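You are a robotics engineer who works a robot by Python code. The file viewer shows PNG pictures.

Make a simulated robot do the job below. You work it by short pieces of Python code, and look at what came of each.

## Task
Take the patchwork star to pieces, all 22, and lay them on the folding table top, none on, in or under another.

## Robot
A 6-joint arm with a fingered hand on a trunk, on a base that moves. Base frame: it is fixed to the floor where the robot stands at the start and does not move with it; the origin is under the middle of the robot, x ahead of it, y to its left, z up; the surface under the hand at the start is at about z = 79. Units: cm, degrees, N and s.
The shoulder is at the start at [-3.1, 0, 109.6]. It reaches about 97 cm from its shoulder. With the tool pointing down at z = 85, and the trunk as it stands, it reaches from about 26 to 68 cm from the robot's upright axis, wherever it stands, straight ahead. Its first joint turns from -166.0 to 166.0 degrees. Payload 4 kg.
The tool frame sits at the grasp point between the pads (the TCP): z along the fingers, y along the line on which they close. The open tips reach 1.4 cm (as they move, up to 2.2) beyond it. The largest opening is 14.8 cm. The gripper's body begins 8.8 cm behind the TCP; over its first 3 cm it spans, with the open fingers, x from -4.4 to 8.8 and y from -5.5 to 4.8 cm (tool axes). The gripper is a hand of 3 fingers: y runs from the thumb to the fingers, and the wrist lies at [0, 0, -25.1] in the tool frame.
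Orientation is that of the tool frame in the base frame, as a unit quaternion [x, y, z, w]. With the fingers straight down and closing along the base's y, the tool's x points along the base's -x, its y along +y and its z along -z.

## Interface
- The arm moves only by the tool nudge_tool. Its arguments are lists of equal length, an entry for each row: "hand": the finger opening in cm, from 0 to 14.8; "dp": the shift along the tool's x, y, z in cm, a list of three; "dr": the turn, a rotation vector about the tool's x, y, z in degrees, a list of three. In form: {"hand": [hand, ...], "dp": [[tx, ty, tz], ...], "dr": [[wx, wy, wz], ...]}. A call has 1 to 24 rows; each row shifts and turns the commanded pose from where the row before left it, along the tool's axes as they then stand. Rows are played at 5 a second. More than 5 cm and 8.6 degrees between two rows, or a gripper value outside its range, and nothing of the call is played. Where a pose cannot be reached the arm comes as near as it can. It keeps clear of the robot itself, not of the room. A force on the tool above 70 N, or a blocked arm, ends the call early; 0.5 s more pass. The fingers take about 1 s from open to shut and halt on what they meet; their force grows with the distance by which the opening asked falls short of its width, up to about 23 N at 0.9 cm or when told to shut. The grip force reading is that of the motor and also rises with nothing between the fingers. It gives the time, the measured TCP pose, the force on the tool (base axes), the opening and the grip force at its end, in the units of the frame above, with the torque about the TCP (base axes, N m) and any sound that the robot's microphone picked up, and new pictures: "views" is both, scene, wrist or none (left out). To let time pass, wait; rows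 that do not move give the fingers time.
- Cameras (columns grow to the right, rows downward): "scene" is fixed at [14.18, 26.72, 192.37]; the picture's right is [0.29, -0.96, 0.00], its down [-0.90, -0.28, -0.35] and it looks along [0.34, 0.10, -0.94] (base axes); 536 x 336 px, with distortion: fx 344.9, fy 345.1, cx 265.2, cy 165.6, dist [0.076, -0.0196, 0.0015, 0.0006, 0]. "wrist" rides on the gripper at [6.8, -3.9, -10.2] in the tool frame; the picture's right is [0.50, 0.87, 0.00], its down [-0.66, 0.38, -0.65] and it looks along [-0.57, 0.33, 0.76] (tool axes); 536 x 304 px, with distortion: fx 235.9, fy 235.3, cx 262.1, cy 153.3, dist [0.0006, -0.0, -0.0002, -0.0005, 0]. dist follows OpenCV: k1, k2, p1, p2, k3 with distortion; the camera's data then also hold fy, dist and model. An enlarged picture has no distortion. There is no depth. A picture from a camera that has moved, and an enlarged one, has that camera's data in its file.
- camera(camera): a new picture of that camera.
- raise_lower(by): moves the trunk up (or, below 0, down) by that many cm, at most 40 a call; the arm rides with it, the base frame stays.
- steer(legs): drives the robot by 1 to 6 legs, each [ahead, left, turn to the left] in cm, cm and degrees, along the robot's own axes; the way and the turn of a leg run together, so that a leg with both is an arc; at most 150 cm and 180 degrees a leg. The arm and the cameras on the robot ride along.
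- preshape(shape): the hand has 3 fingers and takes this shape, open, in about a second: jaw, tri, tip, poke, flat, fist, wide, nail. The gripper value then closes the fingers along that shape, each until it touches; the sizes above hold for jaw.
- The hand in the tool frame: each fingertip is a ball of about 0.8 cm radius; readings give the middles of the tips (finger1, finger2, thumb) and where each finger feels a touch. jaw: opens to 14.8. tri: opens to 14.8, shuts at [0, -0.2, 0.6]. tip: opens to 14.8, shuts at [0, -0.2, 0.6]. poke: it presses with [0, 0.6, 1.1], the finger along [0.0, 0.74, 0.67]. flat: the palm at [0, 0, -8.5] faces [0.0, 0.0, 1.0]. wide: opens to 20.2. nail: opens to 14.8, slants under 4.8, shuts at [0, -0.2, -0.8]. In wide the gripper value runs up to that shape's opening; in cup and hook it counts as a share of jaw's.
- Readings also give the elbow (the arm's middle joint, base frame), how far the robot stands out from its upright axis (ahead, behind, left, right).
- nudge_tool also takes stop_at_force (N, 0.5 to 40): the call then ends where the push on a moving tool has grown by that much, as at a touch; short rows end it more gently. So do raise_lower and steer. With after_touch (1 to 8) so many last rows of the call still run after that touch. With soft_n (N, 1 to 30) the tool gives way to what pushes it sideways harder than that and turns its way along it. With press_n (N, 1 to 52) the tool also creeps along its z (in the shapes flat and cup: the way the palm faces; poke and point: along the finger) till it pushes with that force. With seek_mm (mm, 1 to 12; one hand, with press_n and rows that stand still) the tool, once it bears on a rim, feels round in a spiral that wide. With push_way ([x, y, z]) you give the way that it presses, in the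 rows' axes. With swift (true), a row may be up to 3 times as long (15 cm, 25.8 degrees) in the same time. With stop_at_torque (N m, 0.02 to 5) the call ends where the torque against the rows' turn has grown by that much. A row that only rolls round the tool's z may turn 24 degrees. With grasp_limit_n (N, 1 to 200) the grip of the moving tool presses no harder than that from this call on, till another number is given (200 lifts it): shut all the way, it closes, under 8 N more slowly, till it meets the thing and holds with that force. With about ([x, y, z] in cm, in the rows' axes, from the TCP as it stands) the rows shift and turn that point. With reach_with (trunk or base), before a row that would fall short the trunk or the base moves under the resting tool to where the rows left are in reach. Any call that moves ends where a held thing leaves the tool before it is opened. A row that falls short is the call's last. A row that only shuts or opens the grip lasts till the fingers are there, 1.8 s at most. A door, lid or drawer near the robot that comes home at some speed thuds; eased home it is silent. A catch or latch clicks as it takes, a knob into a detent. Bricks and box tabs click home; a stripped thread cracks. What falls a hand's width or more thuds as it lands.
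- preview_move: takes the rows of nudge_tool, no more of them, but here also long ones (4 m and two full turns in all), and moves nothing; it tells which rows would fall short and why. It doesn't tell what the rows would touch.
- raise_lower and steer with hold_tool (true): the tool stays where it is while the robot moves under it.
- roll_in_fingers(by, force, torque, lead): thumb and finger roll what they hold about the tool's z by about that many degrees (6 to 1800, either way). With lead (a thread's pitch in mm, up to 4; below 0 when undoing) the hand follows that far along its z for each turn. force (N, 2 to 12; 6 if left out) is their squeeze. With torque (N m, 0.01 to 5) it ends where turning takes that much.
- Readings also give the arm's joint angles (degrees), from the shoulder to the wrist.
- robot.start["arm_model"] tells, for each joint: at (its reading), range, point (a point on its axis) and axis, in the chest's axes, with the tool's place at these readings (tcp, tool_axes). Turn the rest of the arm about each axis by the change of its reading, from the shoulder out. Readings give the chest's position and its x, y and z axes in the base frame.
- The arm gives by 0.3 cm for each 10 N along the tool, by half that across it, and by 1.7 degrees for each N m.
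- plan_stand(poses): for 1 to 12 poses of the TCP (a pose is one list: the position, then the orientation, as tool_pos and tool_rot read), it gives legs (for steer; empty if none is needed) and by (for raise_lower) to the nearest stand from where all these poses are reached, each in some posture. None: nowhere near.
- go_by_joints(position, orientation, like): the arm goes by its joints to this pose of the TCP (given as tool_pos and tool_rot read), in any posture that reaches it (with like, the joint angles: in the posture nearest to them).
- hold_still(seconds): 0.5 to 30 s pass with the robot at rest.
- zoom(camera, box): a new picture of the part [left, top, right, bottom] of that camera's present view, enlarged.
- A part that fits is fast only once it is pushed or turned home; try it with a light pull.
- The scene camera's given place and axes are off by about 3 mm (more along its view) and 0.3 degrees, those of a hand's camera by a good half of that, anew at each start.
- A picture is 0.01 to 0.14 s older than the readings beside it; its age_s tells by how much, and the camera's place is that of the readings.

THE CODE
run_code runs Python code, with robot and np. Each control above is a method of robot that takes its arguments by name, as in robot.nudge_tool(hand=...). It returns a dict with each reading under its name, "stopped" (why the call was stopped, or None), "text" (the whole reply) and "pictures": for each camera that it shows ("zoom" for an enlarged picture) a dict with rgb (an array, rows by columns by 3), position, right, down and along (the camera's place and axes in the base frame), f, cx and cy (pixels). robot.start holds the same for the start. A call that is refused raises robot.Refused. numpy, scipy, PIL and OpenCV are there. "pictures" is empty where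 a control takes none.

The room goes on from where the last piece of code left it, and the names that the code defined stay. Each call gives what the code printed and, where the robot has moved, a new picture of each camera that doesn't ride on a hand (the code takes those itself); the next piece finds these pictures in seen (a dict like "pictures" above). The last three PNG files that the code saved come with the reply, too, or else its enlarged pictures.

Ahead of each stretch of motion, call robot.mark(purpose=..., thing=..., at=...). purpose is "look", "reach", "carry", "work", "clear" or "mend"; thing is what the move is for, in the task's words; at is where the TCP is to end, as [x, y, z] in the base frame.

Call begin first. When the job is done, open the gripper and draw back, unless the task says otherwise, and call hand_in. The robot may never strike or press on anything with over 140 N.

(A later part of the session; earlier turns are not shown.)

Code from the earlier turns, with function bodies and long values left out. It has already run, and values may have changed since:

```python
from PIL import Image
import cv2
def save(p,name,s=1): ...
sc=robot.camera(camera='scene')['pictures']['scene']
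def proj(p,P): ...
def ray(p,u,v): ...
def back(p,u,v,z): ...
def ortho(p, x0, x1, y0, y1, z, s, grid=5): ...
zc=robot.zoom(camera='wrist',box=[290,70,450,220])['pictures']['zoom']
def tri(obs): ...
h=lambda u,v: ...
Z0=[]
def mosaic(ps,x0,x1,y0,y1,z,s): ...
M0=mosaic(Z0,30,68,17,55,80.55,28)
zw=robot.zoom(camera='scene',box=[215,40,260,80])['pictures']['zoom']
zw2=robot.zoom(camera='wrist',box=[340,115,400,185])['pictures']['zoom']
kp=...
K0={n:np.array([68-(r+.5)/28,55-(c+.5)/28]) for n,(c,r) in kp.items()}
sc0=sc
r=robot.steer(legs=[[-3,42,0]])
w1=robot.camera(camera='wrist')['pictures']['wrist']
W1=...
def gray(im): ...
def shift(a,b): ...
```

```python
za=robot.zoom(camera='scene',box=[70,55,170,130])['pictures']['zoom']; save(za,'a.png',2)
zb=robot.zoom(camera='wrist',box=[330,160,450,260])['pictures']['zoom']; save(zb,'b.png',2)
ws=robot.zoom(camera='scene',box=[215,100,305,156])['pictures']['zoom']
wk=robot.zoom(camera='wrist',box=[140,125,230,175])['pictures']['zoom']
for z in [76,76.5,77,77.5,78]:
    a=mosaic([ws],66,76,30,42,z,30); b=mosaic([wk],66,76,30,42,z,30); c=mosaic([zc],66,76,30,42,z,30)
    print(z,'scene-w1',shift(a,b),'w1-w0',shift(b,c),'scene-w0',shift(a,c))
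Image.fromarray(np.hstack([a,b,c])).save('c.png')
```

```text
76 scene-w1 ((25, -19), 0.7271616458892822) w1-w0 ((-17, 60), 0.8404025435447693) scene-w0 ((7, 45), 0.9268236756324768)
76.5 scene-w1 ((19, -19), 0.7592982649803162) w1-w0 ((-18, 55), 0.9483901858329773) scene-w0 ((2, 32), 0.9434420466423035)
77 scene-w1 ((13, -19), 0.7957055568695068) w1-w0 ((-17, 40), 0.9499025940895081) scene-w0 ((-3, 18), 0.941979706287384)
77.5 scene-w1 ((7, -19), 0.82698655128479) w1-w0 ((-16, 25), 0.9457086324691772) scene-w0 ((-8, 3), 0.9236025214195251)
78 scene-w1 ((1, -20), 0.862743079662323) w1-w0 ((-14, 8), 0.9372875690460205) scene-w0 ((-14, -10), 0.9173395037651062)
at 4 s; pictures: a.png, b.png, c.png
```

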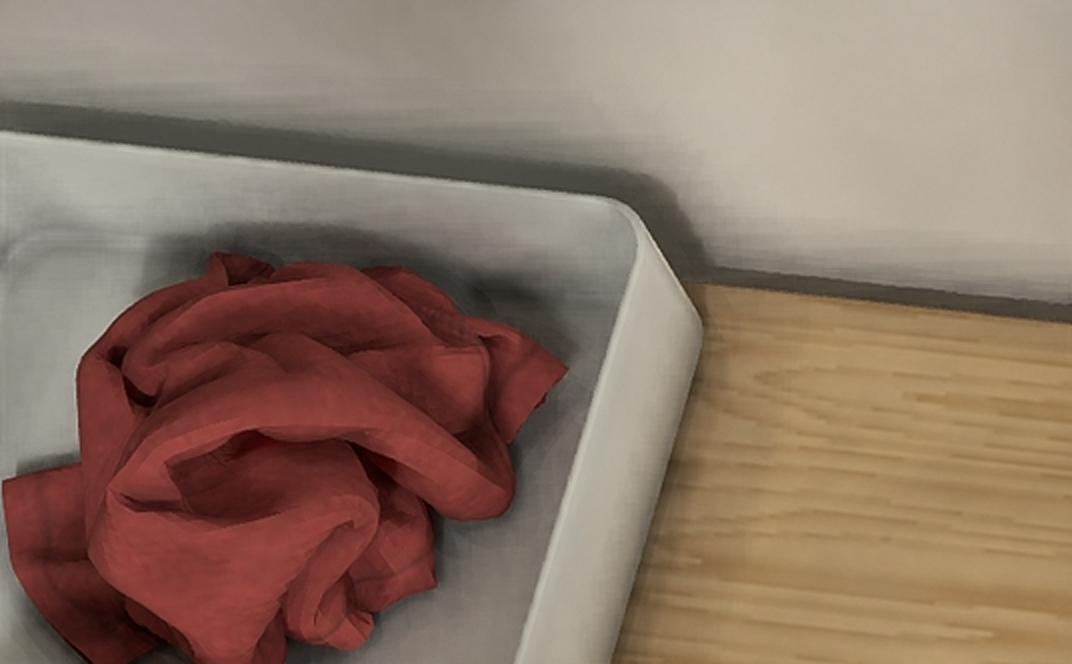

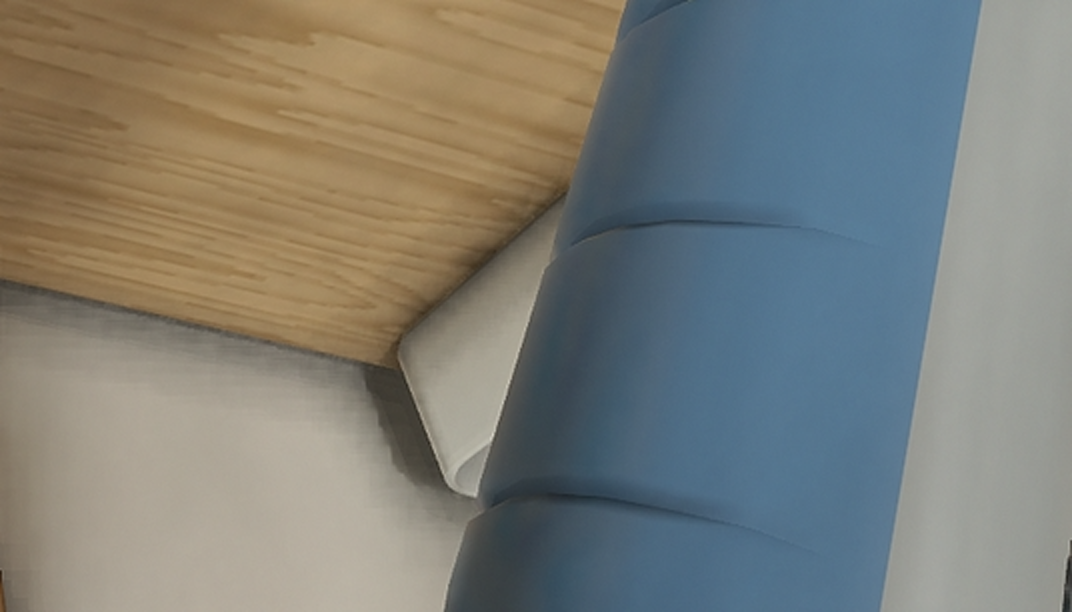

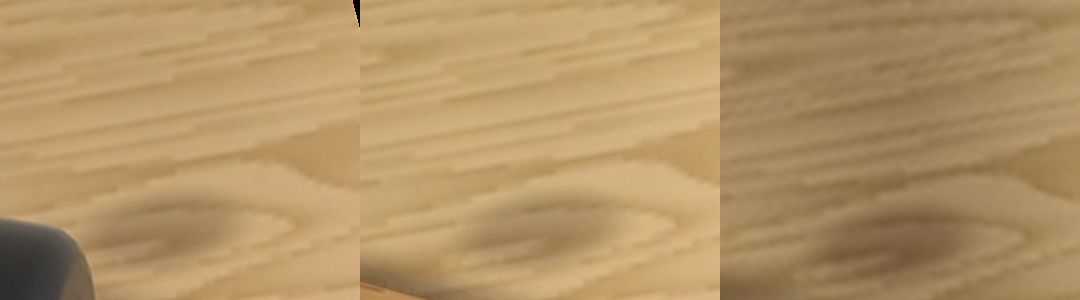

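```python
print(tri([(za,*h(632,213)),(zb,*h(450,483))]),tri([(za,*h(702,325)),(zb,*h(399,350))]))
ZT=78.3
for n,(u,v) in dict(tubnear=(90,258),tubfar=(139,90),edgeL=(90,267),edgeR=(420,313),shirtFL=(341,247),shirtBL=(343,190),shirtFR=(402,257),seamB=(415,118)).items(): print(n,back(sc0,u,v,ZT).round(1))
Image.fromarray(ortho(sc0,5,85,-25,100,ZT,9,5)).save('o.png')
```

```text
(array([70.47259049, 94.57936192, 85.03719418]), [0.03, 0.03]) (array([69.7688613 , 93.61805973, 78.19791659]), [0.06, 0.06])
tubnear [ 9.2 82.9 78.3]
tubfar [70.3 94.1 78.3]
edgeL [ 6.8 81.6 78.3]
edgeR [ 23.9 -18.5  78.3]
shirtFL [35.5  7.7 78.3]
shirtBL [54.4 11.2 78.3]
shirtFR [ 38.3 -11.1  78.3]
seamB [89.1 -7.7 78.3]
at 4 s; pictures: o.png
```

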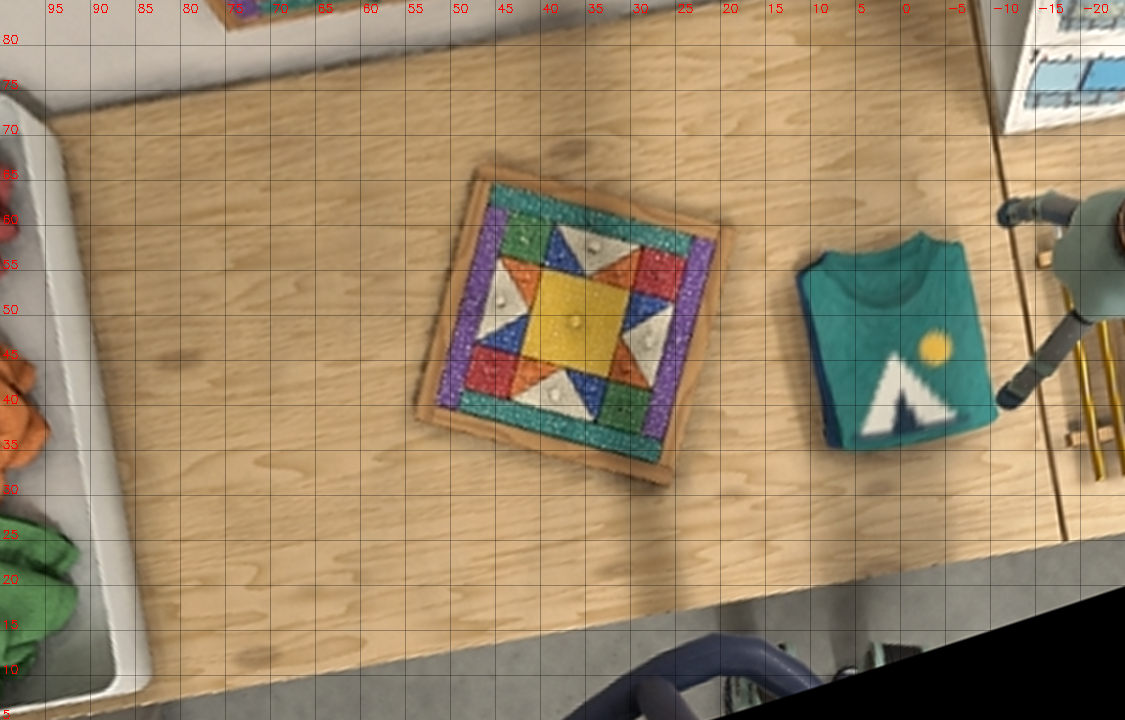

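```python
from scipy import ndimage as ndi
th=np.radians(14.8); Bv=np.array([np.cos(th),-np.sin(th)]); Av=np.array([-np.sin(th),-np.cos(th)])
C=np.array([48.5,35.3])
def L2W(p): p=np.asarray(p,float); return p[...,:1]*Av+p[...,1:]*Bv
def rot90(P,k):
    P=np.array(P,float)
    for _ in range(k): P=np.stack([P[:,1],-P[:,0]],1)
    return P
LOC={'yellow':np.array([[-5,-5],[5,-5],[5,5],[-5,5.]])}
for k,(s,st,co) in enumerate([('T','tealT','redTR'),('R','purpleR','greenBR'),('B','tealB','redBL'),('L','purpleL','greenTL')]):
    LOC['white'+s]=rot90([[-5,10],[5,10],[0,5]],k); LOC['blue'+s]=rot90([[-5,10],[-5,5],[0,5]],k); LOC['orange'+s]=rot90([[5,10],[5,5],[0,5]],k)
    LOC[st]=rot90([[-12.5,10],[10,10],[10,12.5],[-12.5,12.5]],k); LOC[co]=rot90([[5,5],[10,5],[10,10],[5,10]],k)
for n in LOC: print(n,(K0[n]-K0['yellow']-L2W(LOC[n].mean(0))*.985).round(2),end='; ')
POLY={n:L2W(P-P.mean(0)) for n,P in LOC.items()}
SRC={n:C+L2W(P.mean(0))*.985 for n,P in LOC.items()}
S=4; X0,Y0=10,-15; NX,NY=70*S,110*S
gx,gy=np.meshgrid(X0+np.arange(NX)/S,Y0+np.arange(NY)/S,indexing='ij')
def rast(P):
    m=np.zeros((NX,NY),np.uint8); cv2.fillPoly(m,[np.round(np.stack([(P[:,1]-Y0)*S,(P[:,0]-X0)*S],1)*16).astype(np.int32)],1,shift=4); return m>0
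tray=C+L2W(np.array([[-1,-1],[1,-1],[1,1],[-1,1]])*14.4)
shirt=np.array([[34.5,8.5],[56,12],[60,-8],[37,-12]])
dtray=ndi.distance_transform_edt(~rast(tray))/S; dsh=ndi.distance_transform_edt(~rast(shirt))/S
edge=(gx-(23.9-0.171*(gy+18.5)))*.985; tub=(83+.174*(gx-9)-gy)*.985
blocked=(dtray<2.5)|(dsh<4)|(edge<4)|(tub<5)
RB=np.array([-2.6,42.6]); rr=np.hypot(gx-RB[0],gy-RB[1])
knobok=(dtray>5)&(dsh>7)&(tub>9.5)&(rr>29.5)&(rr<64.5)
def kern(P):
    n=13*S; m=np.zeros((2*n+1,2*n+1),np.uint8); cv2.fillPoly(m,[np.round((np.stack([P[:,1],P[:,0]],1)*S+n)*16).astype(np.int32)],1,shift=4); return m.astype(np.float32)
KER={n:kern(P) for n,P in POLY.items()}
def pack(order,gap=2.3,wc=.5):
    bl=blocked.copy(); out={}; tot=0
    for n in order:
        hit=cv2.filter2D(bl.astype(np.float32),-1,KER[n],borderType=cv2.BORDER_REPLICATE)>.5
        cost=(1-wc)*np.hypot(gx-SRC[n][0],gy-SRC[n][1])+wc*np.hypot(gx-C[0],gy-C[1]); cost[hit|~knobok]=1e9
        i=np.unravel_index(cost.argmin(),cost.shape)
        if cost[i]>1e8: return 1e9,None
        out[n]=np.array([gx[i],gy[i]]); tot+=cost[i]
        bl|=cv2.distanceTransform((~rast(POLY[n]+out[n])).astype(np.uint8),cv2.DIST_L2,5)/S<gap
    return tot,out
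import time; rng=np.random.default_rng(0); t0=time.time()
order=['purpleR','tealB','purpleL','tealT','yellow']+[n for n in LOC if n[:3] not in('pur','tea','yel')]
best,DST=pack(order); print(best)
while time.time()-t0<40:
    o=list(order); i,j=rng.integers(0,21,2); o.insert(j,o.pop(i))
    c,d=pack(o)
    if c<=best: best,DST,order=c,d,o
print(best)
def drawlay(base,DST,x1=85,y1=100,s=9):
    im=base.copy()
    for n,d in DST.items():
        P=POLY[n]+d; cv2.polylines(im,[np.round(np.stack([(y1-P[:,1])*s,(x1-P[:,0])*s],1)).astype(np.int32)],True,(0,0,255),2); cv2.putText(im,n,(int((y1-d[1])*s)-20,int((x1-d[0])*s)),0,.4,(0,0,0),1)
    return im
base=ortho(sc0,5,85,-25,100,ZT,9,10)
Image.fromarray(drawlay(base,DST)).save('o.png')
```

```text
yellow [0. 0.]; whiteT [ 0.21 -0.05]; blueT [0.21 0.04]; orangeT [ 0.17 -0.11]; tealT [ 0.36 -0.  ]; redTR [ 0.03 -0.22]; whiteR [-0.08 -0.17]; blueR [ 0.07 -0.13]; orangeR [-0.11 -0.1 ]; purpleR [-0.07 -0.26]; greenBR [-0.18 -0.07]; whiteB [-0.17  0.05]; blueB [-0.13 -0.04]; orangeB [-0.1   0.15]; tealB [-0.26  0.04]; redBL [-0.07  0.22]; whiteL [0.08 0.17]; blueL [0.03 0.17]; orangeL [0.15 0.13]; purpleL [0.07 0.26]; greenTL [0.18 0.1 ]; 690.0943549116826
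569.7998074253476
at 4 s; pictures: o.png
```

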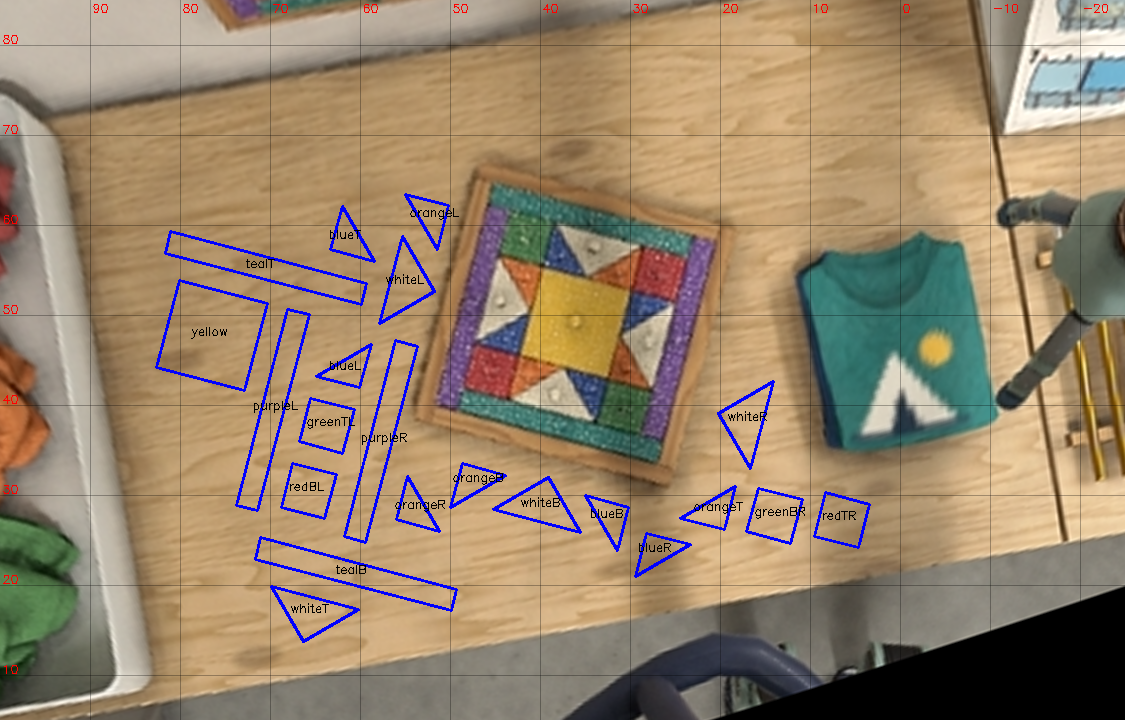

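```python
FIX={'purpleR':C+L2W([19.6,-11]),'tealB':C+L2W([2,-19.6]),'purpleL':C+L2W([-19.6,2])}
blocked0=blocked.copy()
GAP=2.6
for n,d in FIX.items(): blocked=blocked|(ndi.distance_transform_edt(~rast(POLY[n]+d))/S<GAP)
blocked|=(edge<4.5)
knobok=(dtray>5)&(dsh>7)&(tub>9.5)&(rr>30)&(rr<64.5)
t0=time.time()
order=['tealT','yellow']+[n for n in LOC if n[:3] not in('pur','tea','yel')]
best,DST=pack(order,GAP); print(best)
while time.time()-t0<70:
    o=list(order); 
    for _ in range(1 if best<1e8 else 10):
        i,j=rng.integers(0,len(o),2); o.insert(j,o.pop(i))
    c,d=pack(o,GAP)
    if c<=best: best,DST,order=c,d,o
print(best)
if DST:
    DST.update(FIX)
    Image.fromarray(drawlay(base,DST)).save('o.png')
```

```text
1000000000.0
615.8197908712332
at 4 s; pictures: o.png
```

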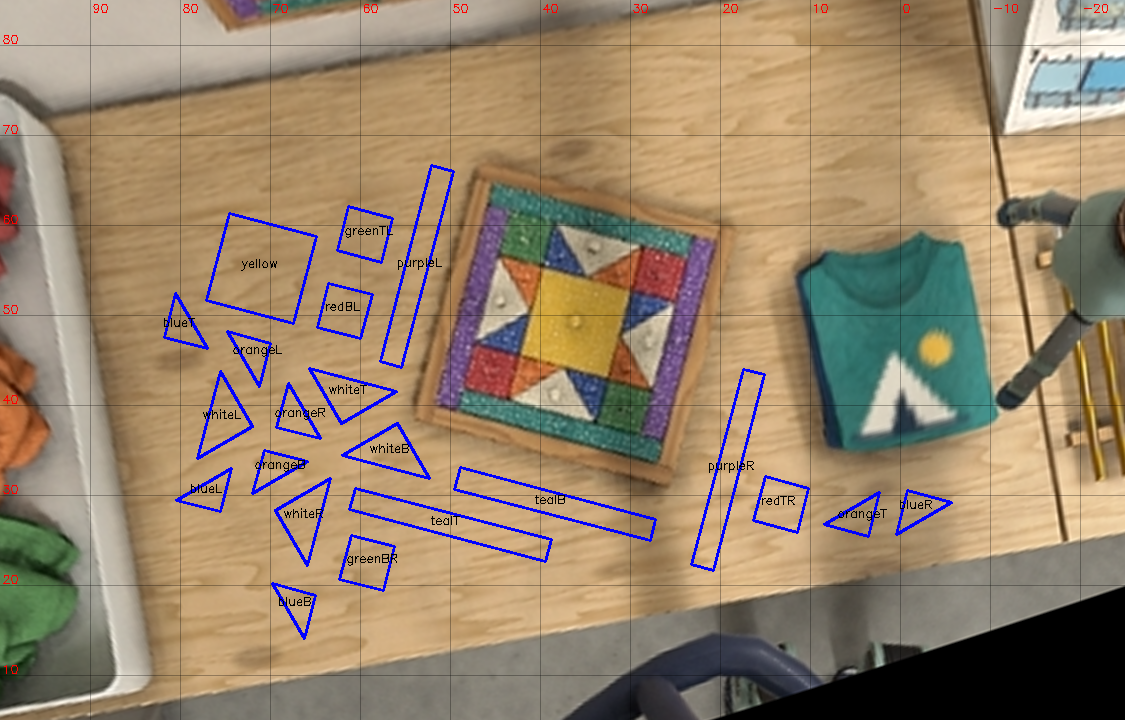

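```python
from scipy.spatial.transform import Rotation as Rot, Slerp
R0=Rot.from_quat([0,1,0,0])
def Ry(yaw): return Rot.from_euler('z',yaw,degrees=True)*R0
last=r
def rows_from(p0,Rc,poses):
    dp=[];dr=[];p=np.array(p0,float)
    for q,Rn in poses:
        dp.append([round(float(v),4) for v in Rc.inv().apply(np.array(q)-p)]); dr.append([round(float(v),4) for v in (Rc.inv()*Rn).as_rotvec(degrees=True)]); p=np.array(q,float);Rc=Rn
    return dp,dr
p0=np.array(last['tool_pos']);Rc=Rot.from_quat(last['tool_rot'])
for n in DST:
    dp,dr=rows_from(p0,Rc,[([*SRC[n],88],Ry(0)),([*SRC[n],82],Ry(0)),([*SRC[n],87],Ry(0)),([*DST[n],87],Ry(0)),([*DST[n],80.5],Ry(0))])
    pv=robot.preview_move(hand=[2.4]*5,dp=dp,dr=dr)
    print(n,SRC[n].round(1),DST[n].round(1),pv['text'].replace('\n',' | '))
```

```text
tealT [59.5 33.7] [26.8 50. ] every row is in reach | fingertips at the last pose, as now bent (base frame): [[19.6, 54.0, 80.0], [33.8, 54.0, 80.0], [26.7, 41.7, 80.0]]
greenTL [57.5 40.6] [59.  59.5] every row is in reach | fingertips at the last pose, as now bent (base frame): [[51.8, 63.5, 80.0], [66.0, 63.5, 80.0], [59.0, 51.2, 80.0]]
redTR [53.8 26.3] [29.  13.2] every row is in reach | fingertips at the last pose, as now bent (base frame): [[21.9, 17.2, 79.9], [36.1, 17.2, 79.9], [29.0, 4.9, 79.9]]
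whiteB [40.6 37.4] [34.8 56.8] every row is in reach | fingertips at the last pose, as now bent (base frame): [[27.6, 60.7, 80.0], [41.8, 60.8, 80.0], [34.7, 48.4, 80.0]]
whiteT [56.4 33.2] [41.2 61.2] every row is in reach | fingertips at the last pose, as now bent (base frame): [[34.1, 65.3, 80.0], [48.3, 65.3, 80.0], [41.2, 53.0, 80.0]]
redBL [43.2 44.3] [50.5 61.8] every row is in reach | fingertips at the last pose, as now bent (base frame): [[43.3, 65.8, 80.0], [57.5, 65.8, 80.0], [50.5, 53.5, 80.0]]
yellow [48.5 35.3] [55.2 71. ] every row is in reach | fingertips at the last pose, as now bent (base frame): [[48.1, 75.0, 80.0], [62.3, 75.0, 80.0], [55.2, 62.7, 80.0]]
orangeT [54.  30.4] [27.5  4.8] every row is in reach | fingertips at the last pose, as now bent (base frame): [[20.4, 8.7, 79.9], [34.6, 8.7, 79.9], [27.5, -3.6, 79.9]]
orangeR [43.6 29.8] [38.8 67.2] every row is in reach | fingertips at the last pose, as now bent (base frame): [[31.6, 71.2, 80.0], [45.8, 71.3, 80.0], [38.7, 59.0, 80.0]]
whiteR [46.4 27.4] [27.5 66.2] every row is in reach | fingertips at the last pose, as now bent (base frame): [[20.3, 70.2, 80.0], [34.5, 70.3, 80.0], [27.5, 57.9, 80.0]]
orangeL [53.4 40.8] [45.8 72. ] every row is in reach | fingertips at the last pose, as now bent (base frame): [[38.6, 76.0, 80.0], [52.8, 76.0, 80.0], [45.7, 63.7, 80.0]]
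greenBR [39.5 30. ] [22.5 59.2] every row is in reach | fingertips at the last pose, as now bent (base frame): [[15.4, 63.2, 80.0], [29.6, 63.2, 80.0], [22.5, 50.9, 80.0]]
orangeB [43.  40.2] [33.  69.5] every row is in reach | fingertips at the last pose, as now bent (base frame): [[25.8, 73.5, 80.0], [40.0, 73.5, 80.0], [33.0, 61.2, 80.0]]
whiteL [50.6 43.2] [38.5 75.2] every row is in reach | fingertips at the last pose, as now bent (base frame): [[31.3, 79.2, 80.0], [45.5, 79.3, 80.0], [38.4, 67.0, 80.0]]
blueL [47.  42.5] [30.2 76.8] every row is in reach | fingertips at the last pose, as now bent (base frame): [[23.1, 80.7, 80.0], [37.3, 80.7, 80.0], [30.2, 68.4, 80.0]]
blueB [41.3 33.8] [17.8 67. ] every row is in reach | fingertips at the last pose, as now bent (base frame): [[10.6, 71.0, 80.0], [24.8, 71.0, 80.0], [17.7, 58.7, 80.0]]
blueT [55.7 36.8] [48.8 79.8] every row is in reach | fingertips at the last pose, as now bent (base frame): [[41.6, 83.8, 80.0], [55.8, 83.8, 80.0], [48.7, 71.5, 80.0]]
blueR [50.  28.1] [28.5 -2. ] every row is in reach | fingertips at the last pose, as now bent (base frame): [[21.4, 2.0, 79.9], [35.6, 2.0, 79.9], [28.5, -10.3, 79.9]]
purpleR [46.9 24.3] [32.9 19.2] every row is in reach | fingertips at the last pose, as now bent (base frame): [[25.8, 23.2, 79.9], [40.0, 23.2, 79.9], [32.9, 10.9, 79.9]]
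tealB [37.5 36.9] [29.  38.4] every row is in reach | fingertips at the last pose, as now bent (base frame): [[21.9, 42.4, 80.0], [36.1, 42.4, 80.0], [29.0, 30.1, 79.9]]
purpleL [50.1 46.3] [55.4 53.7] every row is in reach | fingertips at the last pose, as now bent (base frame): [[48.3, 57.8, 80.0], [62.5, 57.8, 80.0], [55.4, 45.5, 80.0]]
at 4 s; pictures: scene
```

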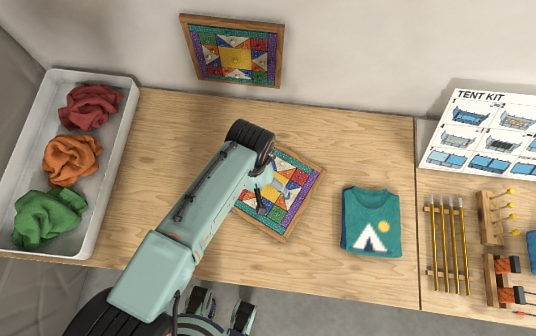

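```python
CMD={'p':np.array(last['tool_pos'],float),'R':Rot.from_quat(last['tool_rot']),'g':14.8}
LOG=[]
def play(pts,yaws,hands,**kw):
    global last
    poses=[(p,Ry(y)) for p,y in zip(pts,yaws)]
    dp,dr=rows_from(CMD['p'],CMD['R'],poses)
    r=robot.nudge_tool(hand=[float(round(g,3)) for g in hands],dp=dp,dr=dr,**kw)
    last=r
    if r['stopped'] is None and 'press_n' not in kw:
        CMD['p']=np.array(pts[-1],float);CMD['R']=poses[-1][1]
    else:
        CMD['p']=np.array(r['tool_pos'],float);CMD['R']=Rot.from_quat(r['tool_rot'])
    CMD['g']=hands[-1]; CMD['yaw']=yaws[-1]
    LOG.append(r['text'])
    return r
def ease(n): t=np.arange(1,n+1)/n; return (1-np.cos(np.pi*t))/2
def brief(r):
    tips=np.array(r['fingertips'])
    print('t',r['t'],'pos',r['tool_pos'],'err',(np.array(r['tool_pos'])-CMD['p']).round(2),'F',r['ft_force'],'w',r['grip_width'],'gf',r['grasp_force'],'stop',r['stopped'],{k:v for k,v in r.items() if 'touch' in k or 'sound' in k})
n='redBL'
robot.mark(purpose='reach',thing='red square patch',at=[*SRC[n].round(1),82.0])
r=robot.preshape(shape='tip'); print(r['text'])
tgt=np.array([*SRC[n],91.0]); e=ease(9)
r=play([CMD['p']+(tgt-CMD['p'])*s for s in e],[0]*9,list(np.interp(np.arange(1,10),[0,7],[14.8,2.5])),views='wrist')
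print(r['text'])
w2=r['pictures']['wrist']; save(w2,'w.png',2)
```

```text
t: 5.0
tool_pos: [37.51, 36.57, 111.4]
tool_rot: [0.002, 1.0, 0.0, 0.0]
ft_force: [-0.2, -0.1, -0.2]
wrist_torque: [0.0, -0.01, -0.02]
grip_width: 14.81
grasp_force: 0.0
shape: tip
fingertips: [[7.14, 4.03, 0.5], [-7.08, 4.15, 0.61], [0.02, -8.26, 0.57]]
joint angles: [8.5, 1.3, 0.0, 101.6, 1.4, 68.2, -98.9]
elbow: [4.41, 41.83, 145.61]
trunk travel left (down, up): [-24.8, 6.9]
robot x, y, heading: [-2.57, 42.61, -0.1]
stands out: [48.6, 29.4, 39.7, 26.0]
chest position: [-8.92, 42.46, 110.1]
chest axes: [[0.9878, -0.003, -0.1558], [0.0031, 1.0, 0.0], [0.1558, -0.0004, 0.9878]]
t: 7.3
tool_pos: [43.26, 44.09, 91.09]
tool_rot: [0.002, 1.0, 0.0, 0.0]
ft_force: [-0.2, -0.3, 0.3]
wrist_torque: [-0.01, 0.01, 0.01]
grip_width: 3.04
grasp_force: 0.1
shape: tip
fingertips: [[1.88, 1.09, 0.6], [-1.92, 1.1, 0.64], [-0.02, -2.27, 0.61]]
joint angles: [-2.4, 23.4, 0.0, 105.3, -0.6, 42.4, -87.3]
elbow: [17.2, 43.05, 139.04]
joints allow a turn about the tool's z of: [260.0, -80.0]
trunk travel left (down, up): [-24.8, 6.9]
robot x, y, heading: [-2.57, 42.61, -0.1]
stands out: [52.1, 29.4, 39.7, 26.0]
chest position: [-8.93, 42.46, 110.1]
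chest axes: [[0.9878, -0.003, -0.1558], [0.003, 1.0, 0.0], [0.1558, -0.0005, 0.9878]]
at 7 s; pictures: scene, w.png
```

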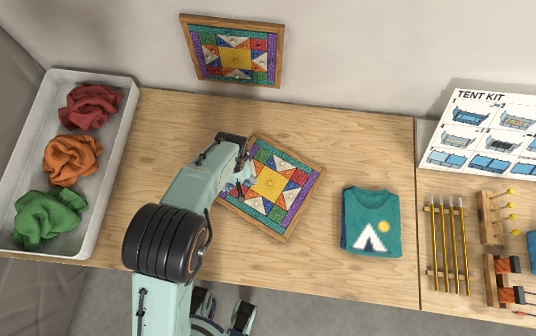

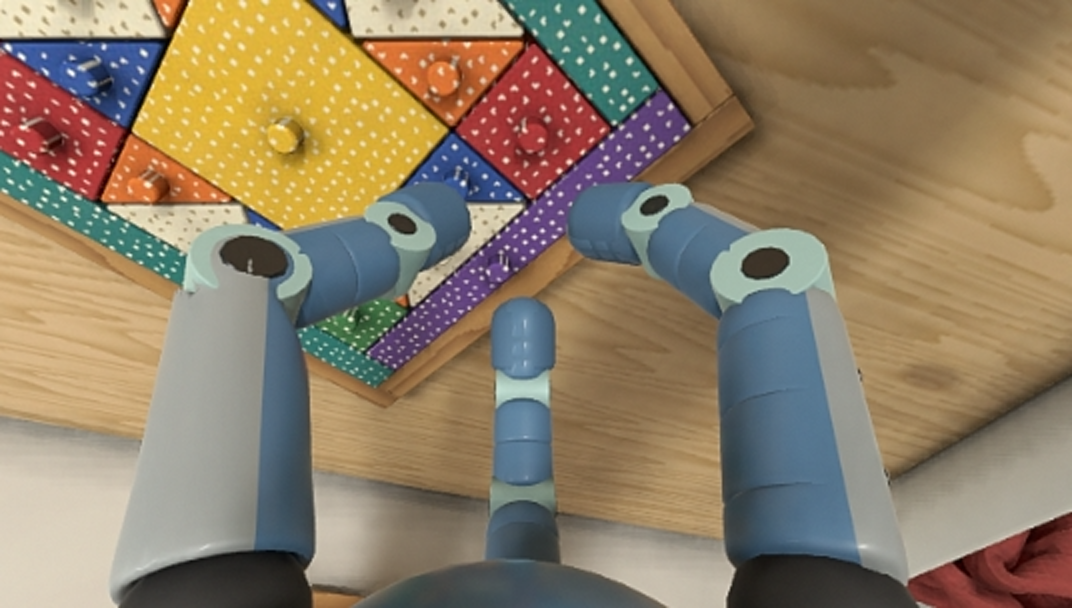

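```python
rz=robot.zoom(camera='wrist',box=[175,55,355,200]); zt=rz['pictures']['zoom']; print(rz['text'])
W2=[robot.zoom(camera='wrist',box=b)['pictures']['zoom'] for b in [[60,0,240,102],[180,0,360,102],[0,0,150,102]]]
def toolpose(r): return np.array(r['tool_pos'],float),Rot.from_quat(r['tool_rot'])
def sphere_outline(p,c,rad):
    d=c-p['position'];D=np.linalg.norm(d);d=d/D; u=np.cross(d,[0,0,1.]);u/=np.linalg.norm(u);v=np.cross(d,u)
    a=np.linspace(0,2*np.pi,60)[:,None]; rr_=rad*np.sqrt(1-rad**2/D**2)
    return proj(p,c-d*rad**2/D+rr_*(np.cos(a)*u+np.sin(a)*v))
def up(p,s): 
    q=dict(p); q['rgb']=cv2.resize(p['rgb'],None,fx=s,fy=s,interpolation=cv2.INTER_CUBIC); q['f']=p['f']*s; q['cx']=(p['cx']+.5)*s-.5; q['cy']=(p['cy']+.5)*s-.5
    if 'fy' in p:q['fy']=p['fy']*s
    return q
def pl(im,uv,col=(255,0,0)): cv2.polylines(im,[np.round(uv*16).astype(np.int32)],True,col,1,cv2.LINE_AA,shift=4)
tp,tR=toolpose(last)
q=up(zt,3); im=q['rgb'].copy()
for t in last['fingertips']: pl(im,sphere_outline(q,tp+tR.apply(t),.8))
Image.fromarray(im).save('a.png')
# finger joints
for nm,(u,v) in dict(distal=(653,204),middle=(765,262)).items():
    d=tR.inv().apply(ray(w2,*h(u,v))); o=tR.inv().apply(w2['position']-tp); nrm=np.array([.5,-.866,0])
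    X=o+d*(.9-o@nrm)/(d@nrm); print(nm,X@[.866,.5,0],X[2])
for z in [80.2,80.5,80.8,81.1,81.4]:
    b=mosaic(W1[1:],42,52,30,43,z,40); c=mosaic(W2,42,52,30,43,z,40)
    print(z,'w1-w2',shift(b,c))
Image.fromarray(np.hstack([b,c])).save('b.png')
```

```text
2.11 times; it has an f, cx and cy of its own
distal 3.896810754237757 -0.9802634100163186
middle 5.115201749437626 -3.998911935766756
80.2 w1-w2 ((3, 3), 0.5711590051651001)
80.5 w1-w2 ((3, 6), 0.6006346940994263)
80.8 w1-w2 ((2, 9), 0.594054639339447)
81.1 w1-w2 ((0, 12), 0.5371055603027344)
81.4 w1-w2 ((-1, 14), 0.4603174924850464)
at 7 s; pictures: a.png, b.png
```

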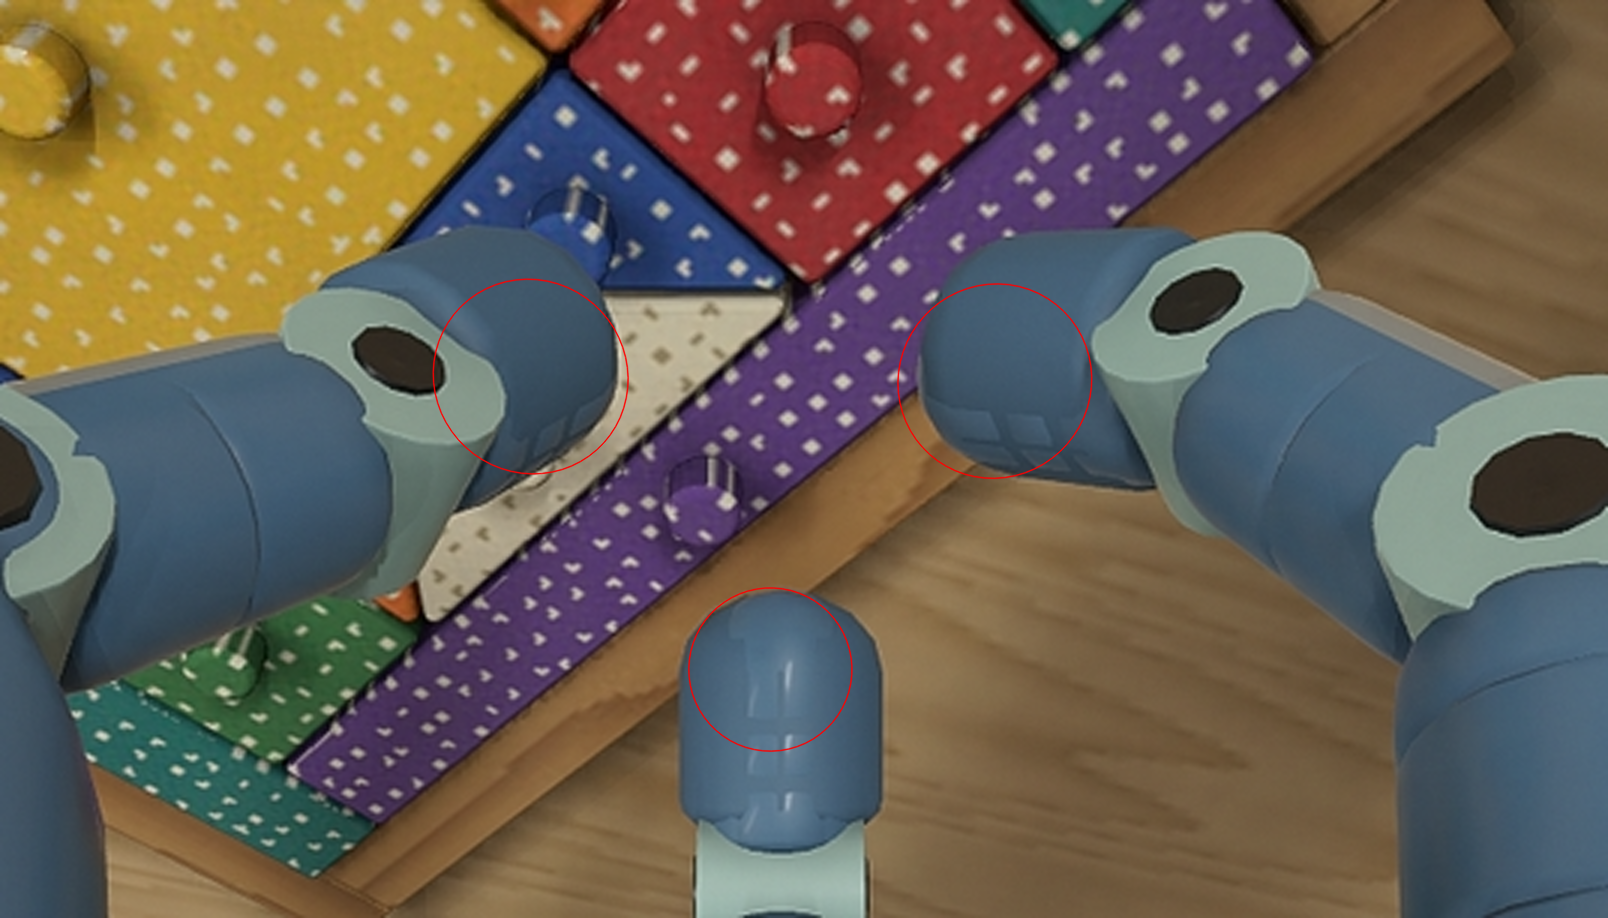

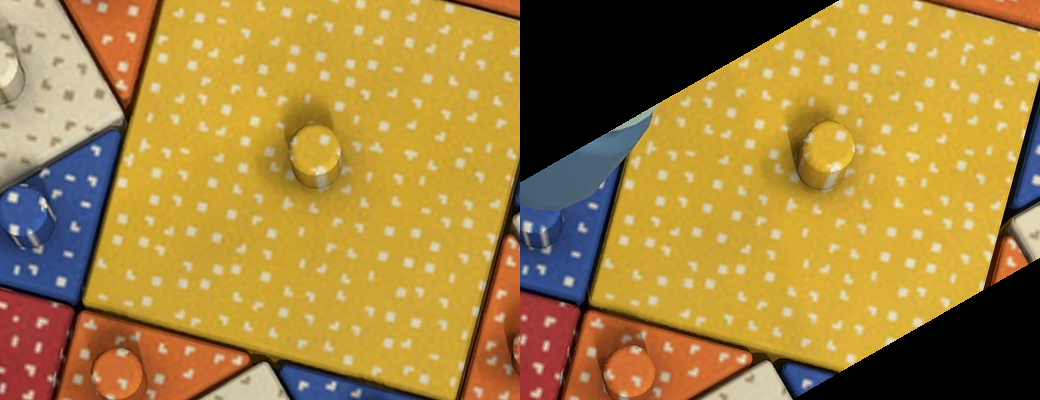

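```python
from scipy.optimize import least_squares
def match_plane(psA,psB,box,z,s=40,half=24,srch=16,thr=.75,step=24):
    x0,x1,y0,y1=box
    A=mosaic(psA,*box,z,s);B=mosaic(psB,*box,z,s); ga=gray(A);gb=gray(B); out=[]
    for r_ in range(half+srch,A.shape[0]-half-srch,step):
        for c_ in range(half+srch,A.shape[1]-half-srch,step):
            if (A[r_-half:r_+half,c_-half:c_+half].sum(2)==0).any() or (B[r_-half-srch:r_+half+srch,c_-half-srch:c_+half+srch].sum(2)==0).any(): continue
            res=cv2.matchTemplate(gb[r_-half-srch:r_+half+srch,c_-half-srch:c_+half+srch],ga[r_-half:r_+half,c_-half:c_+half],cv2.TM_CCOEFF_NORMED)
            _,mx,_,(j,i)=cv2.minMaxLoc(res)
            if mx<thr or min(i,j)==0 or max(i,j)==2*srch: continue
            di=.5*(res[i-1,j]-res[i+1,j])/(res[i-1,j]-2*mx+res[i+1,j]); dj=.5*(res[i,j-1]-res[i,j+1])/(res[i,j-1]-2*mx+res[i,j+1])
            pa=np.array([x1-r_/s,y1-c_/s,z]); pb=pa-np.array([(i+di-srch)/s,(j+dj-srch)/s,0]); out.append((pa,pb))
    return np.array(out)
m12=match_plane(W1[1:],W2,(36,62,22,52),80.5)
print(len(m12))
def toz(o,P,z): return o+(P-o)*((z-o[2])/(P[:,2]-o[2]))[:,None]
def fitz(m,oa,ob):
    f=lambda x:(toz(oa,m[:,0],x[0])-toz(ob,m[:,1],x[0]))[:,:2].ravel()+np.tile(x[1:3],len(m))
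    s=least_squares(f,[80.5,0,0],loss='soft_l1',f_scale=.02); return s.x.round(3),np.median(abs(s.fun)).round(4)
print(fitz(m12,w1['position'],w2['position']))
def f2(x):
    Rr=Rot.from_rotvec(np.radians(x[1:4])); out=[]
    for o,P in((w1['position'],m12[:,0]),(w2['position'],m12[:,1])): out.append(toz(o,o+Rr.apply(P-o),x[0]))
    return (out[0]-out[1])[:,:2].ravel()
s=least_squares(f2,[80.5,0,0,0],loss='soft_l1',f_scale=.02); print(s.x,np.median(abs(s.fun)))
print('red knob',back(q,812,88,81.5),SRC['redBL'])
SRC={n:np.array([48.5,35.3])+(K0[n]-K0['yellow'])*(192.37-81.5)/(192.37-80.55) for n in K0}
print(SRC['redBL'])
def clearance(xy,yaw,others,op=2.6):
    rt=op/2+.85; t=np.linspace(0,1,8); prof=np.stack([rt+1.75*t,.8+1.6*t],1); m=9
    for a in np.radians(np.array([-90,30,150])+yaw):
        P=xy+prof[:,:1]*[np.cos(a),np.sin(a)]
        for o in others:
            dh=np.maximum(np.linalg.norm(P-o,axis=1)-.65,0); dz=np.maximum(prof[:,1]-1.0,0); m=min(m,(np.hypot(dh,dz)-1.0).min())
    return m
ys=np.arange(-90,31,5)
for n in SRC:
    print(n,' '.join('%d:%.1f'%(y,clearance(SRC[n],y,[SRC[k] for k in SRC if k!=n])) for y in ys[::2]))
```

```text
357
(array([8.0692e+01, 5.2000e-02, 2.0100e-01]), np.float64(0.0107))
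[80.59507328  0.37475109 -0.21947149  0.33186582] 0.009545325873546062
red knob [42.93535416 44.46445579 81.5       ] [43.24469775 44.32951332]
[43.2237812  44.47141388]
tealT -90:-0.7 -80:-0.8 -70:-0.7 -60:-0.4 -50:0.1 -40:0.5 -30:0.9 -20:0.5 -10:0.4 0:0.4 10:-0.0 20:-0.5 30:-0.7
greenTL -90:-0.2 -80:0.0 -70:0.4 -60:0.8 -50:0.4 -40:0.0 -30:-0.2 -20:-0.2 -10:0.1 0:0.4 10:0.1 20:-0.2 30:-0.2
whiteT -90:0.8 -80:0.4 -70:-0.0 -60:-0.4 -50:-0.5 -40:-0.5 -30:-0.7 -20:-0.8 -10:-0.7 0:-0.4 10:0.1 20:0.5 30:0.8
blueT -90:-0.2 -80:-0.2 -70:0.1 -60:0.4 -50:0.6 -40:0.3 -30:0.2 -20:0.3 -10:-0.0 0:-0.4 10:-0.5 20:-0.4 30:-0.2
orangeT -90:-0.4 -80:-0.1 -70:0.2 -60:0.1 -50:0.3 -40:0.6 -30:0.5 -20:0.1 -10:-0.1 0:-0.1 10:-0.4 20:-0.5 30:-0.4
redTR -90:0.5 -80:0.1 -70:-0.1 -60:-0.1 -50:0.1 -40:0.5 -30:0.7 -20:0.3 -10:-0.1 0:-0.2 10:-0.2 20:0.1 30:0.5
orangeL -90:0.2 -80:0.3 -70:0.6 -60:0.5 -50:0.1 -40:-0.2 -30:-0.2 -20:-0.4 -10:-0.5 0:-0.4 10:-0.1 20:0.3 30:0.2
whiteL -90:-0.4 -80:-0.5 -70:-0.5 -60:-0.8 -50:-0.9 -40:-0.7 -30:-0.4 -20:0.1 -10:0.5 0:0.8 10:0.4 20:-0.1 30:-0.4
purpleL -90:-0.4 -80:0.1 -70:0.5 -60:0.8 -50:0.5 -40:0.3 -30:0.3 -20:-0.1 -10:-0.5 0:-0.8 10:-0.9 20:-0.7 30:-0.4
blueR -90:-0.3 -80:-0.5 -70:-0.4 -60:-0.2 -50:-0.2 -40:0.1 -30:0.5 -20:0.6 -10:0.2 0:0.1 10:0.3 20:0.0 30:-0.3
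yellow -90:2.3 -80:2.2 -70:2.2 -60:2.3 -50:2.2 -40:2.2 -30:2.3 -20:2.3 -10:2.2 0:2.4 10:2.2 20:2.2 30:2.3
blueL -90:0.4 -80:0.6 -70:0.3 -60:0.2 -50:0.3 -40:-0.1 -30:-0.4 -20:-0.5 -10:-0.5 0:-0.2 10:-0.1 20:0.1 30:0.4
purpleR -90:0.3 -80:-0.1 -70:-0.5 -60:-0.8 -50:-0.9 -40:-0.7 -30:-0.4 -20:0.1 -10:0.5 0:0.9 10:0.5 20:0.4 30:0.3
whiteR -90:-0.4 -80:0.1 -70:0.5 -60:0.9 -50:0.5 -40:0.0 -30:-0.3 -20:-0.5 -10:-0.5 0:-0.8 10:-0.9 20:-0.7 30:-0.4
orangeR -90:-0.2 -80:-0.4 -70:-0.5 -60:-0.4 -50:-0.0 -40:0.2 -30:0.1 -20:0.2 -10:0.5 0:0.5 10:0.1 20:-0.1 30:-0.2
redBL -90:0.8 -80:0.4 -70:0.0 -60:-0.1 -50:-0.1 -40:0.1 -30:0.5 -20:0.1 -10:-0.1 0:-0.2 10:0.0 20:0.4 30:0.8
orangeB -90:0.5 -80:0.1 -70:-0.1 -60:-0.2 -50:-0.4 -40:-0.5 -30:-0.4 -20:-0.0 -10:0.3 0:0.2 10:0.3 20:0.6 30:0.5
blueB -90:0.1 -80:0.2 -70:-0.0 -60:-0.4 -50:-0.5 -40:-0.4 -30:-0.2 -20:-0.1 -10:0.1 0:0.5 10:0.5 20:0.2 30:0.1
whiteB -90:-0.8 -80:-0.9 -70:-0.7 -60:-0.4 -50:0.1 -40:0.5 -30:0.9 -20:0.4 -10:-0.0 0:-0.4 10:-0.5 20:-0.5 30:-0.8
greenBR -90:-0.2 -80:-0.1 -70:0.1 -60:0.5 -50:0.1 -40:-0.1 -30:-0.2 -20:0.0 -10:0.4 0:0.8 10:0.4 20:-0.0 30:-0.2
tealB -90:0.9 -80:0.5 -70:0.4 -60:0.3 -50:-0.1 -40:-0.5 -30:-0.8 -20:-0.9 -10:-0.7 0:-0.4 10:0.1 20:0.5 30:0.9
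at 7 s; pictures: none, as the robot has not moved
```

```python
tgt=np.array([42.95,44.45,84.0]); e=ease(6)
r=play([CMD['p']+(tgt-CMD['p'])*s for s in e],[-30*s for s in e],[2.5]*6,views='wrist')
print(r['text'])
w3=r['pictures']['wrist']
zt3=robot.zoom(camera='wrist',box=[195,55,335,190])['pictures']['zoom']
W3=[robot.zoom(camera='wrist',box=b)['pictures']['zoom'] for b in [[0,0,270,153],[150,0,400,142]]]
tp,tR=toolpose(last); tp3,tR3=tp,tR
q=up(zt3,3); im=q['rgb'].copy()
for t in last['fingertips']: pl(im,sphere_outline(q,tp+tR.apply(t),.8))
def circ(p,c,z,rad=.65):
    a=np.linspace(0,2*np.pi,40); return proj(p,np.stack([c[0]+rad*np.cos(a),c[1]+rad*np.sin(a),np.full(40,z)],1))
pl(im,circ(q,tp,81.6),(0,255,0)); pl(im,circ(q,tp,80.6),(0,255,255))
Image.fromarray(im).save('a.png'); save(w3,'w.png',2)
m23=match_plane(W2,W3,(36,58,30,52),80.6); print(len(m23),fitz(m23,w2['position'],w3['position']))
m13=match_plane(W1[1:],W3,(36,58,30,52),80.6); print(len(m13),fitz(m13,w1['position'],w3['position']))
```

```text
t: 9.0
tool_pos: [42.96, 44.23, 84.07]
tool_rot: [0.259, 0.966, 0.002, 0.001]
ft_force: [-0.8, 0.5, 0.1]
wrist_torque: [-0.01, -0.01, -0.02]
grip_width: 2.64
grasp_force: 0.0
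shape: tip
fingertips: [[1.75, 0.94, 0.55], [-1.8, 0.98, 0.56], [0.02, -2.0, 0.59]]
joint angles: [-2.3, 30.8, 0.0, 107.1, -0.4, 32.9, -57.6]
elbow: [20.83, 43.39, 135.62]
joints allow a turn about the tool's z of: [230.0, -110.0]
trunk travel left (down, up): [-24.8, 6.9]
robot x, y, heading: [-2.58, 42.61, -0.1]
stands out: [52.0, 29.4, 39.7, 26.0]
chest position: [-8.93, 42.46, 110.1]
chest axes: [[0.9878, -0.003, -0.1557], [0.003, 1.0, 0.0], [0.1557, -0.0005, 0.9878]]
105 (array([ 8.0652e+01, -3.6000e-02, -1.6700e-01]), np.float64(0.007))
173 (array([8.062e+01, 2.900e-02, 3.300e-02]), np.float64(0.0134))
at 9 s; pictures: scene, a.png, w.png
```

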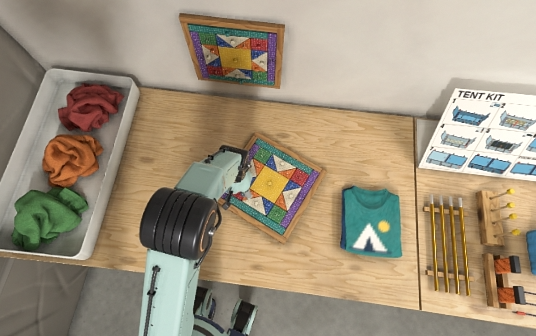

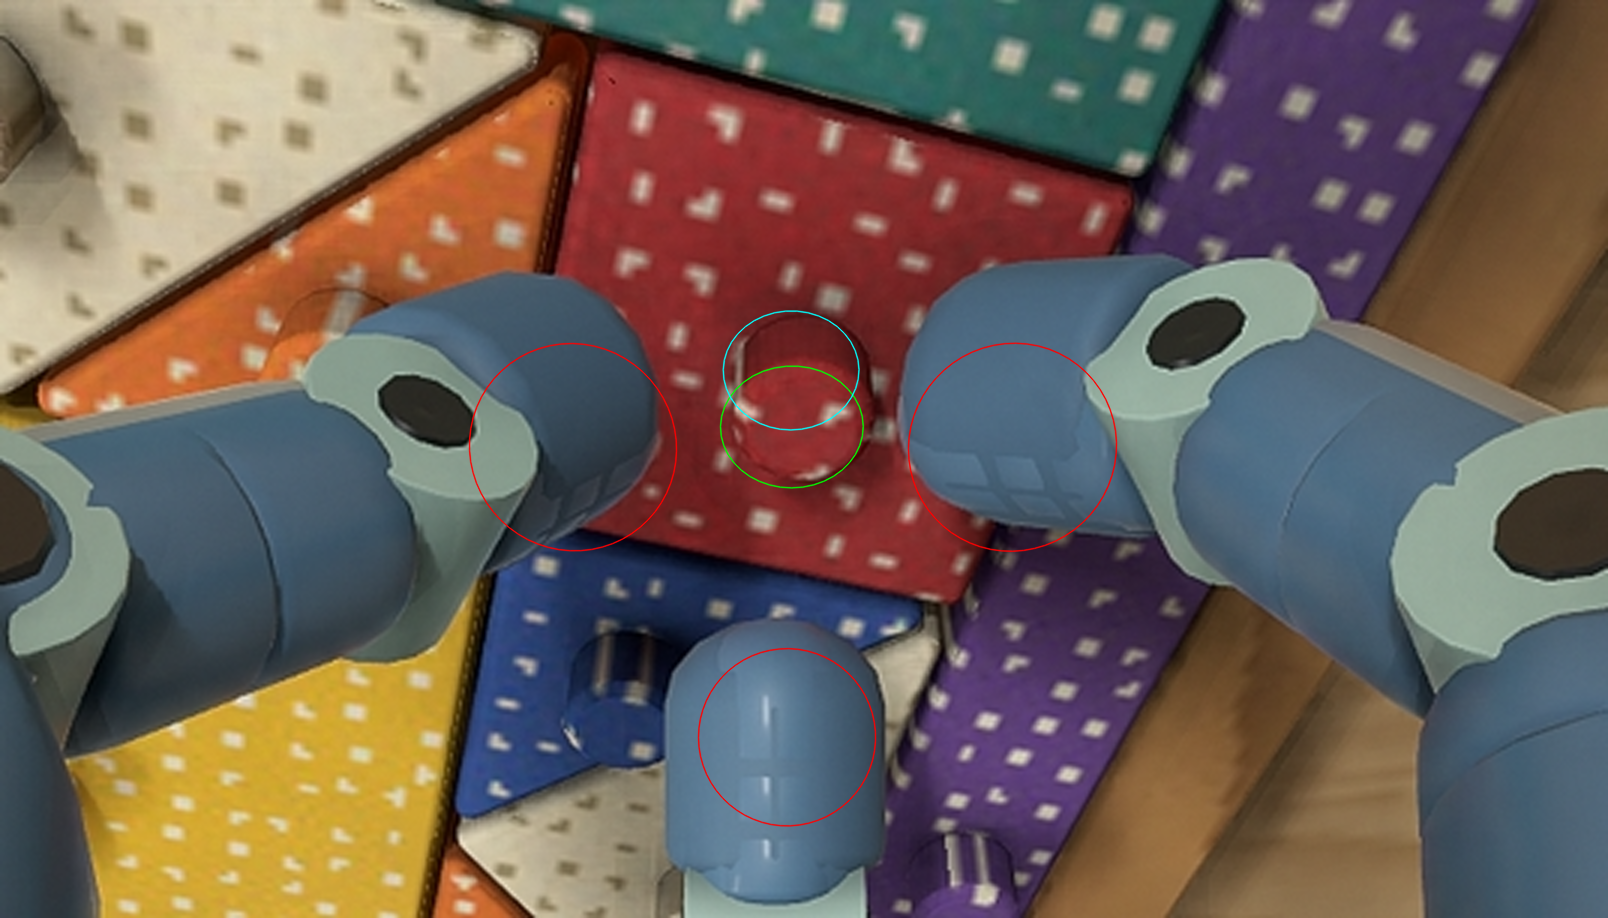

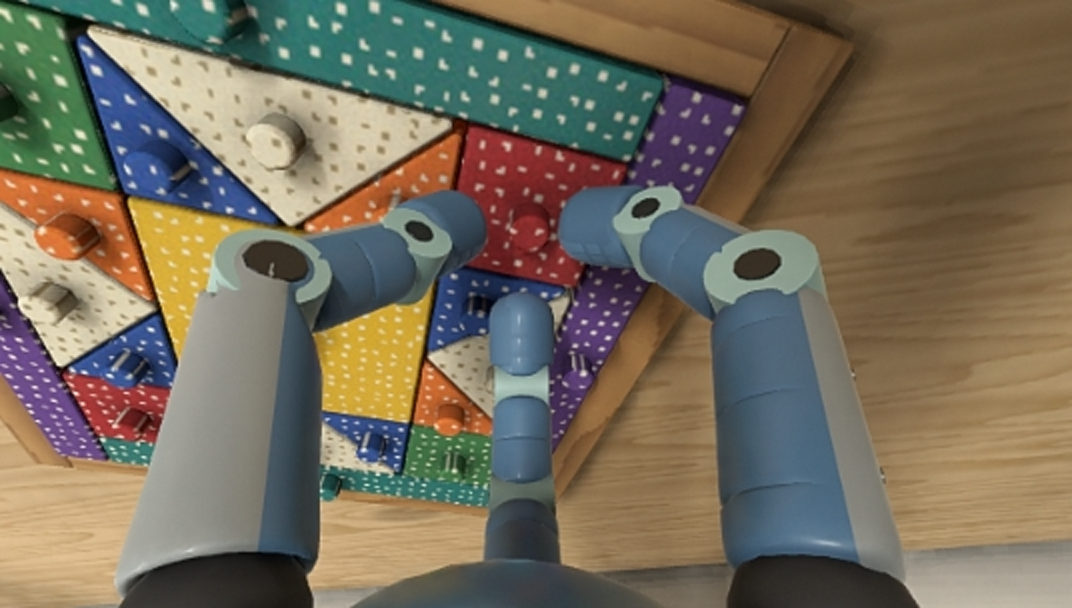

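```python
for p,(a,b) in [(w2,(np.array([43.26,44.09,91.09]),Rot.from_quat([0.002,1,0,0]))),(zt,(np.array([43.26,44.09,91.09]),Rot.from_quat([0.002,1,0,0]))),(w3,(tp3,tR3)),(zt3,(tp3,tR3))]:
    print(b.inv().apply(p['position']-a).round(3),b.inv().apply(p['along']).round(4),b.inv().apply(p['right']).round(4))
def fitknob(p,uvtop):
    c=back(p,*uvtop,81.5); return c
za=robot.zoom(camera='wrist',box=[0,100,90,170])['pictures']['zoom']
zb=robot.zoom(camera='wrist',box=[170,190,260,245])['pictures']['zoom']
zc_=robot.zoom(camera='wrist',box=[95,45,185,100])['pictures']['zoom']
save(za,'a.png',2);save(zb,'b.png',2);save(zc_,'c.png',2)
```

```text
[  6.745  -3.707 -10.15 ] [-0.5663  0.3263  0.7569] [0.5002 0.8659 0.0009]
[  6.745  -3.707 -10.15 ] [-0.5663  0.3263  0.7569] [0.5002 0.8659 0.0009]
[  6.789  -4.022 -10.004] [-0.5658  0.3285  0.7563] [ 0.5012  0.8653 -0.0009]
[  6.789  -4.022 -10.004] [-0.5658  0.3285  0.7563] [ 0.5012  0.8653 -0.0009]
at 9 s; pictures: a.png, b.png, c.png
```

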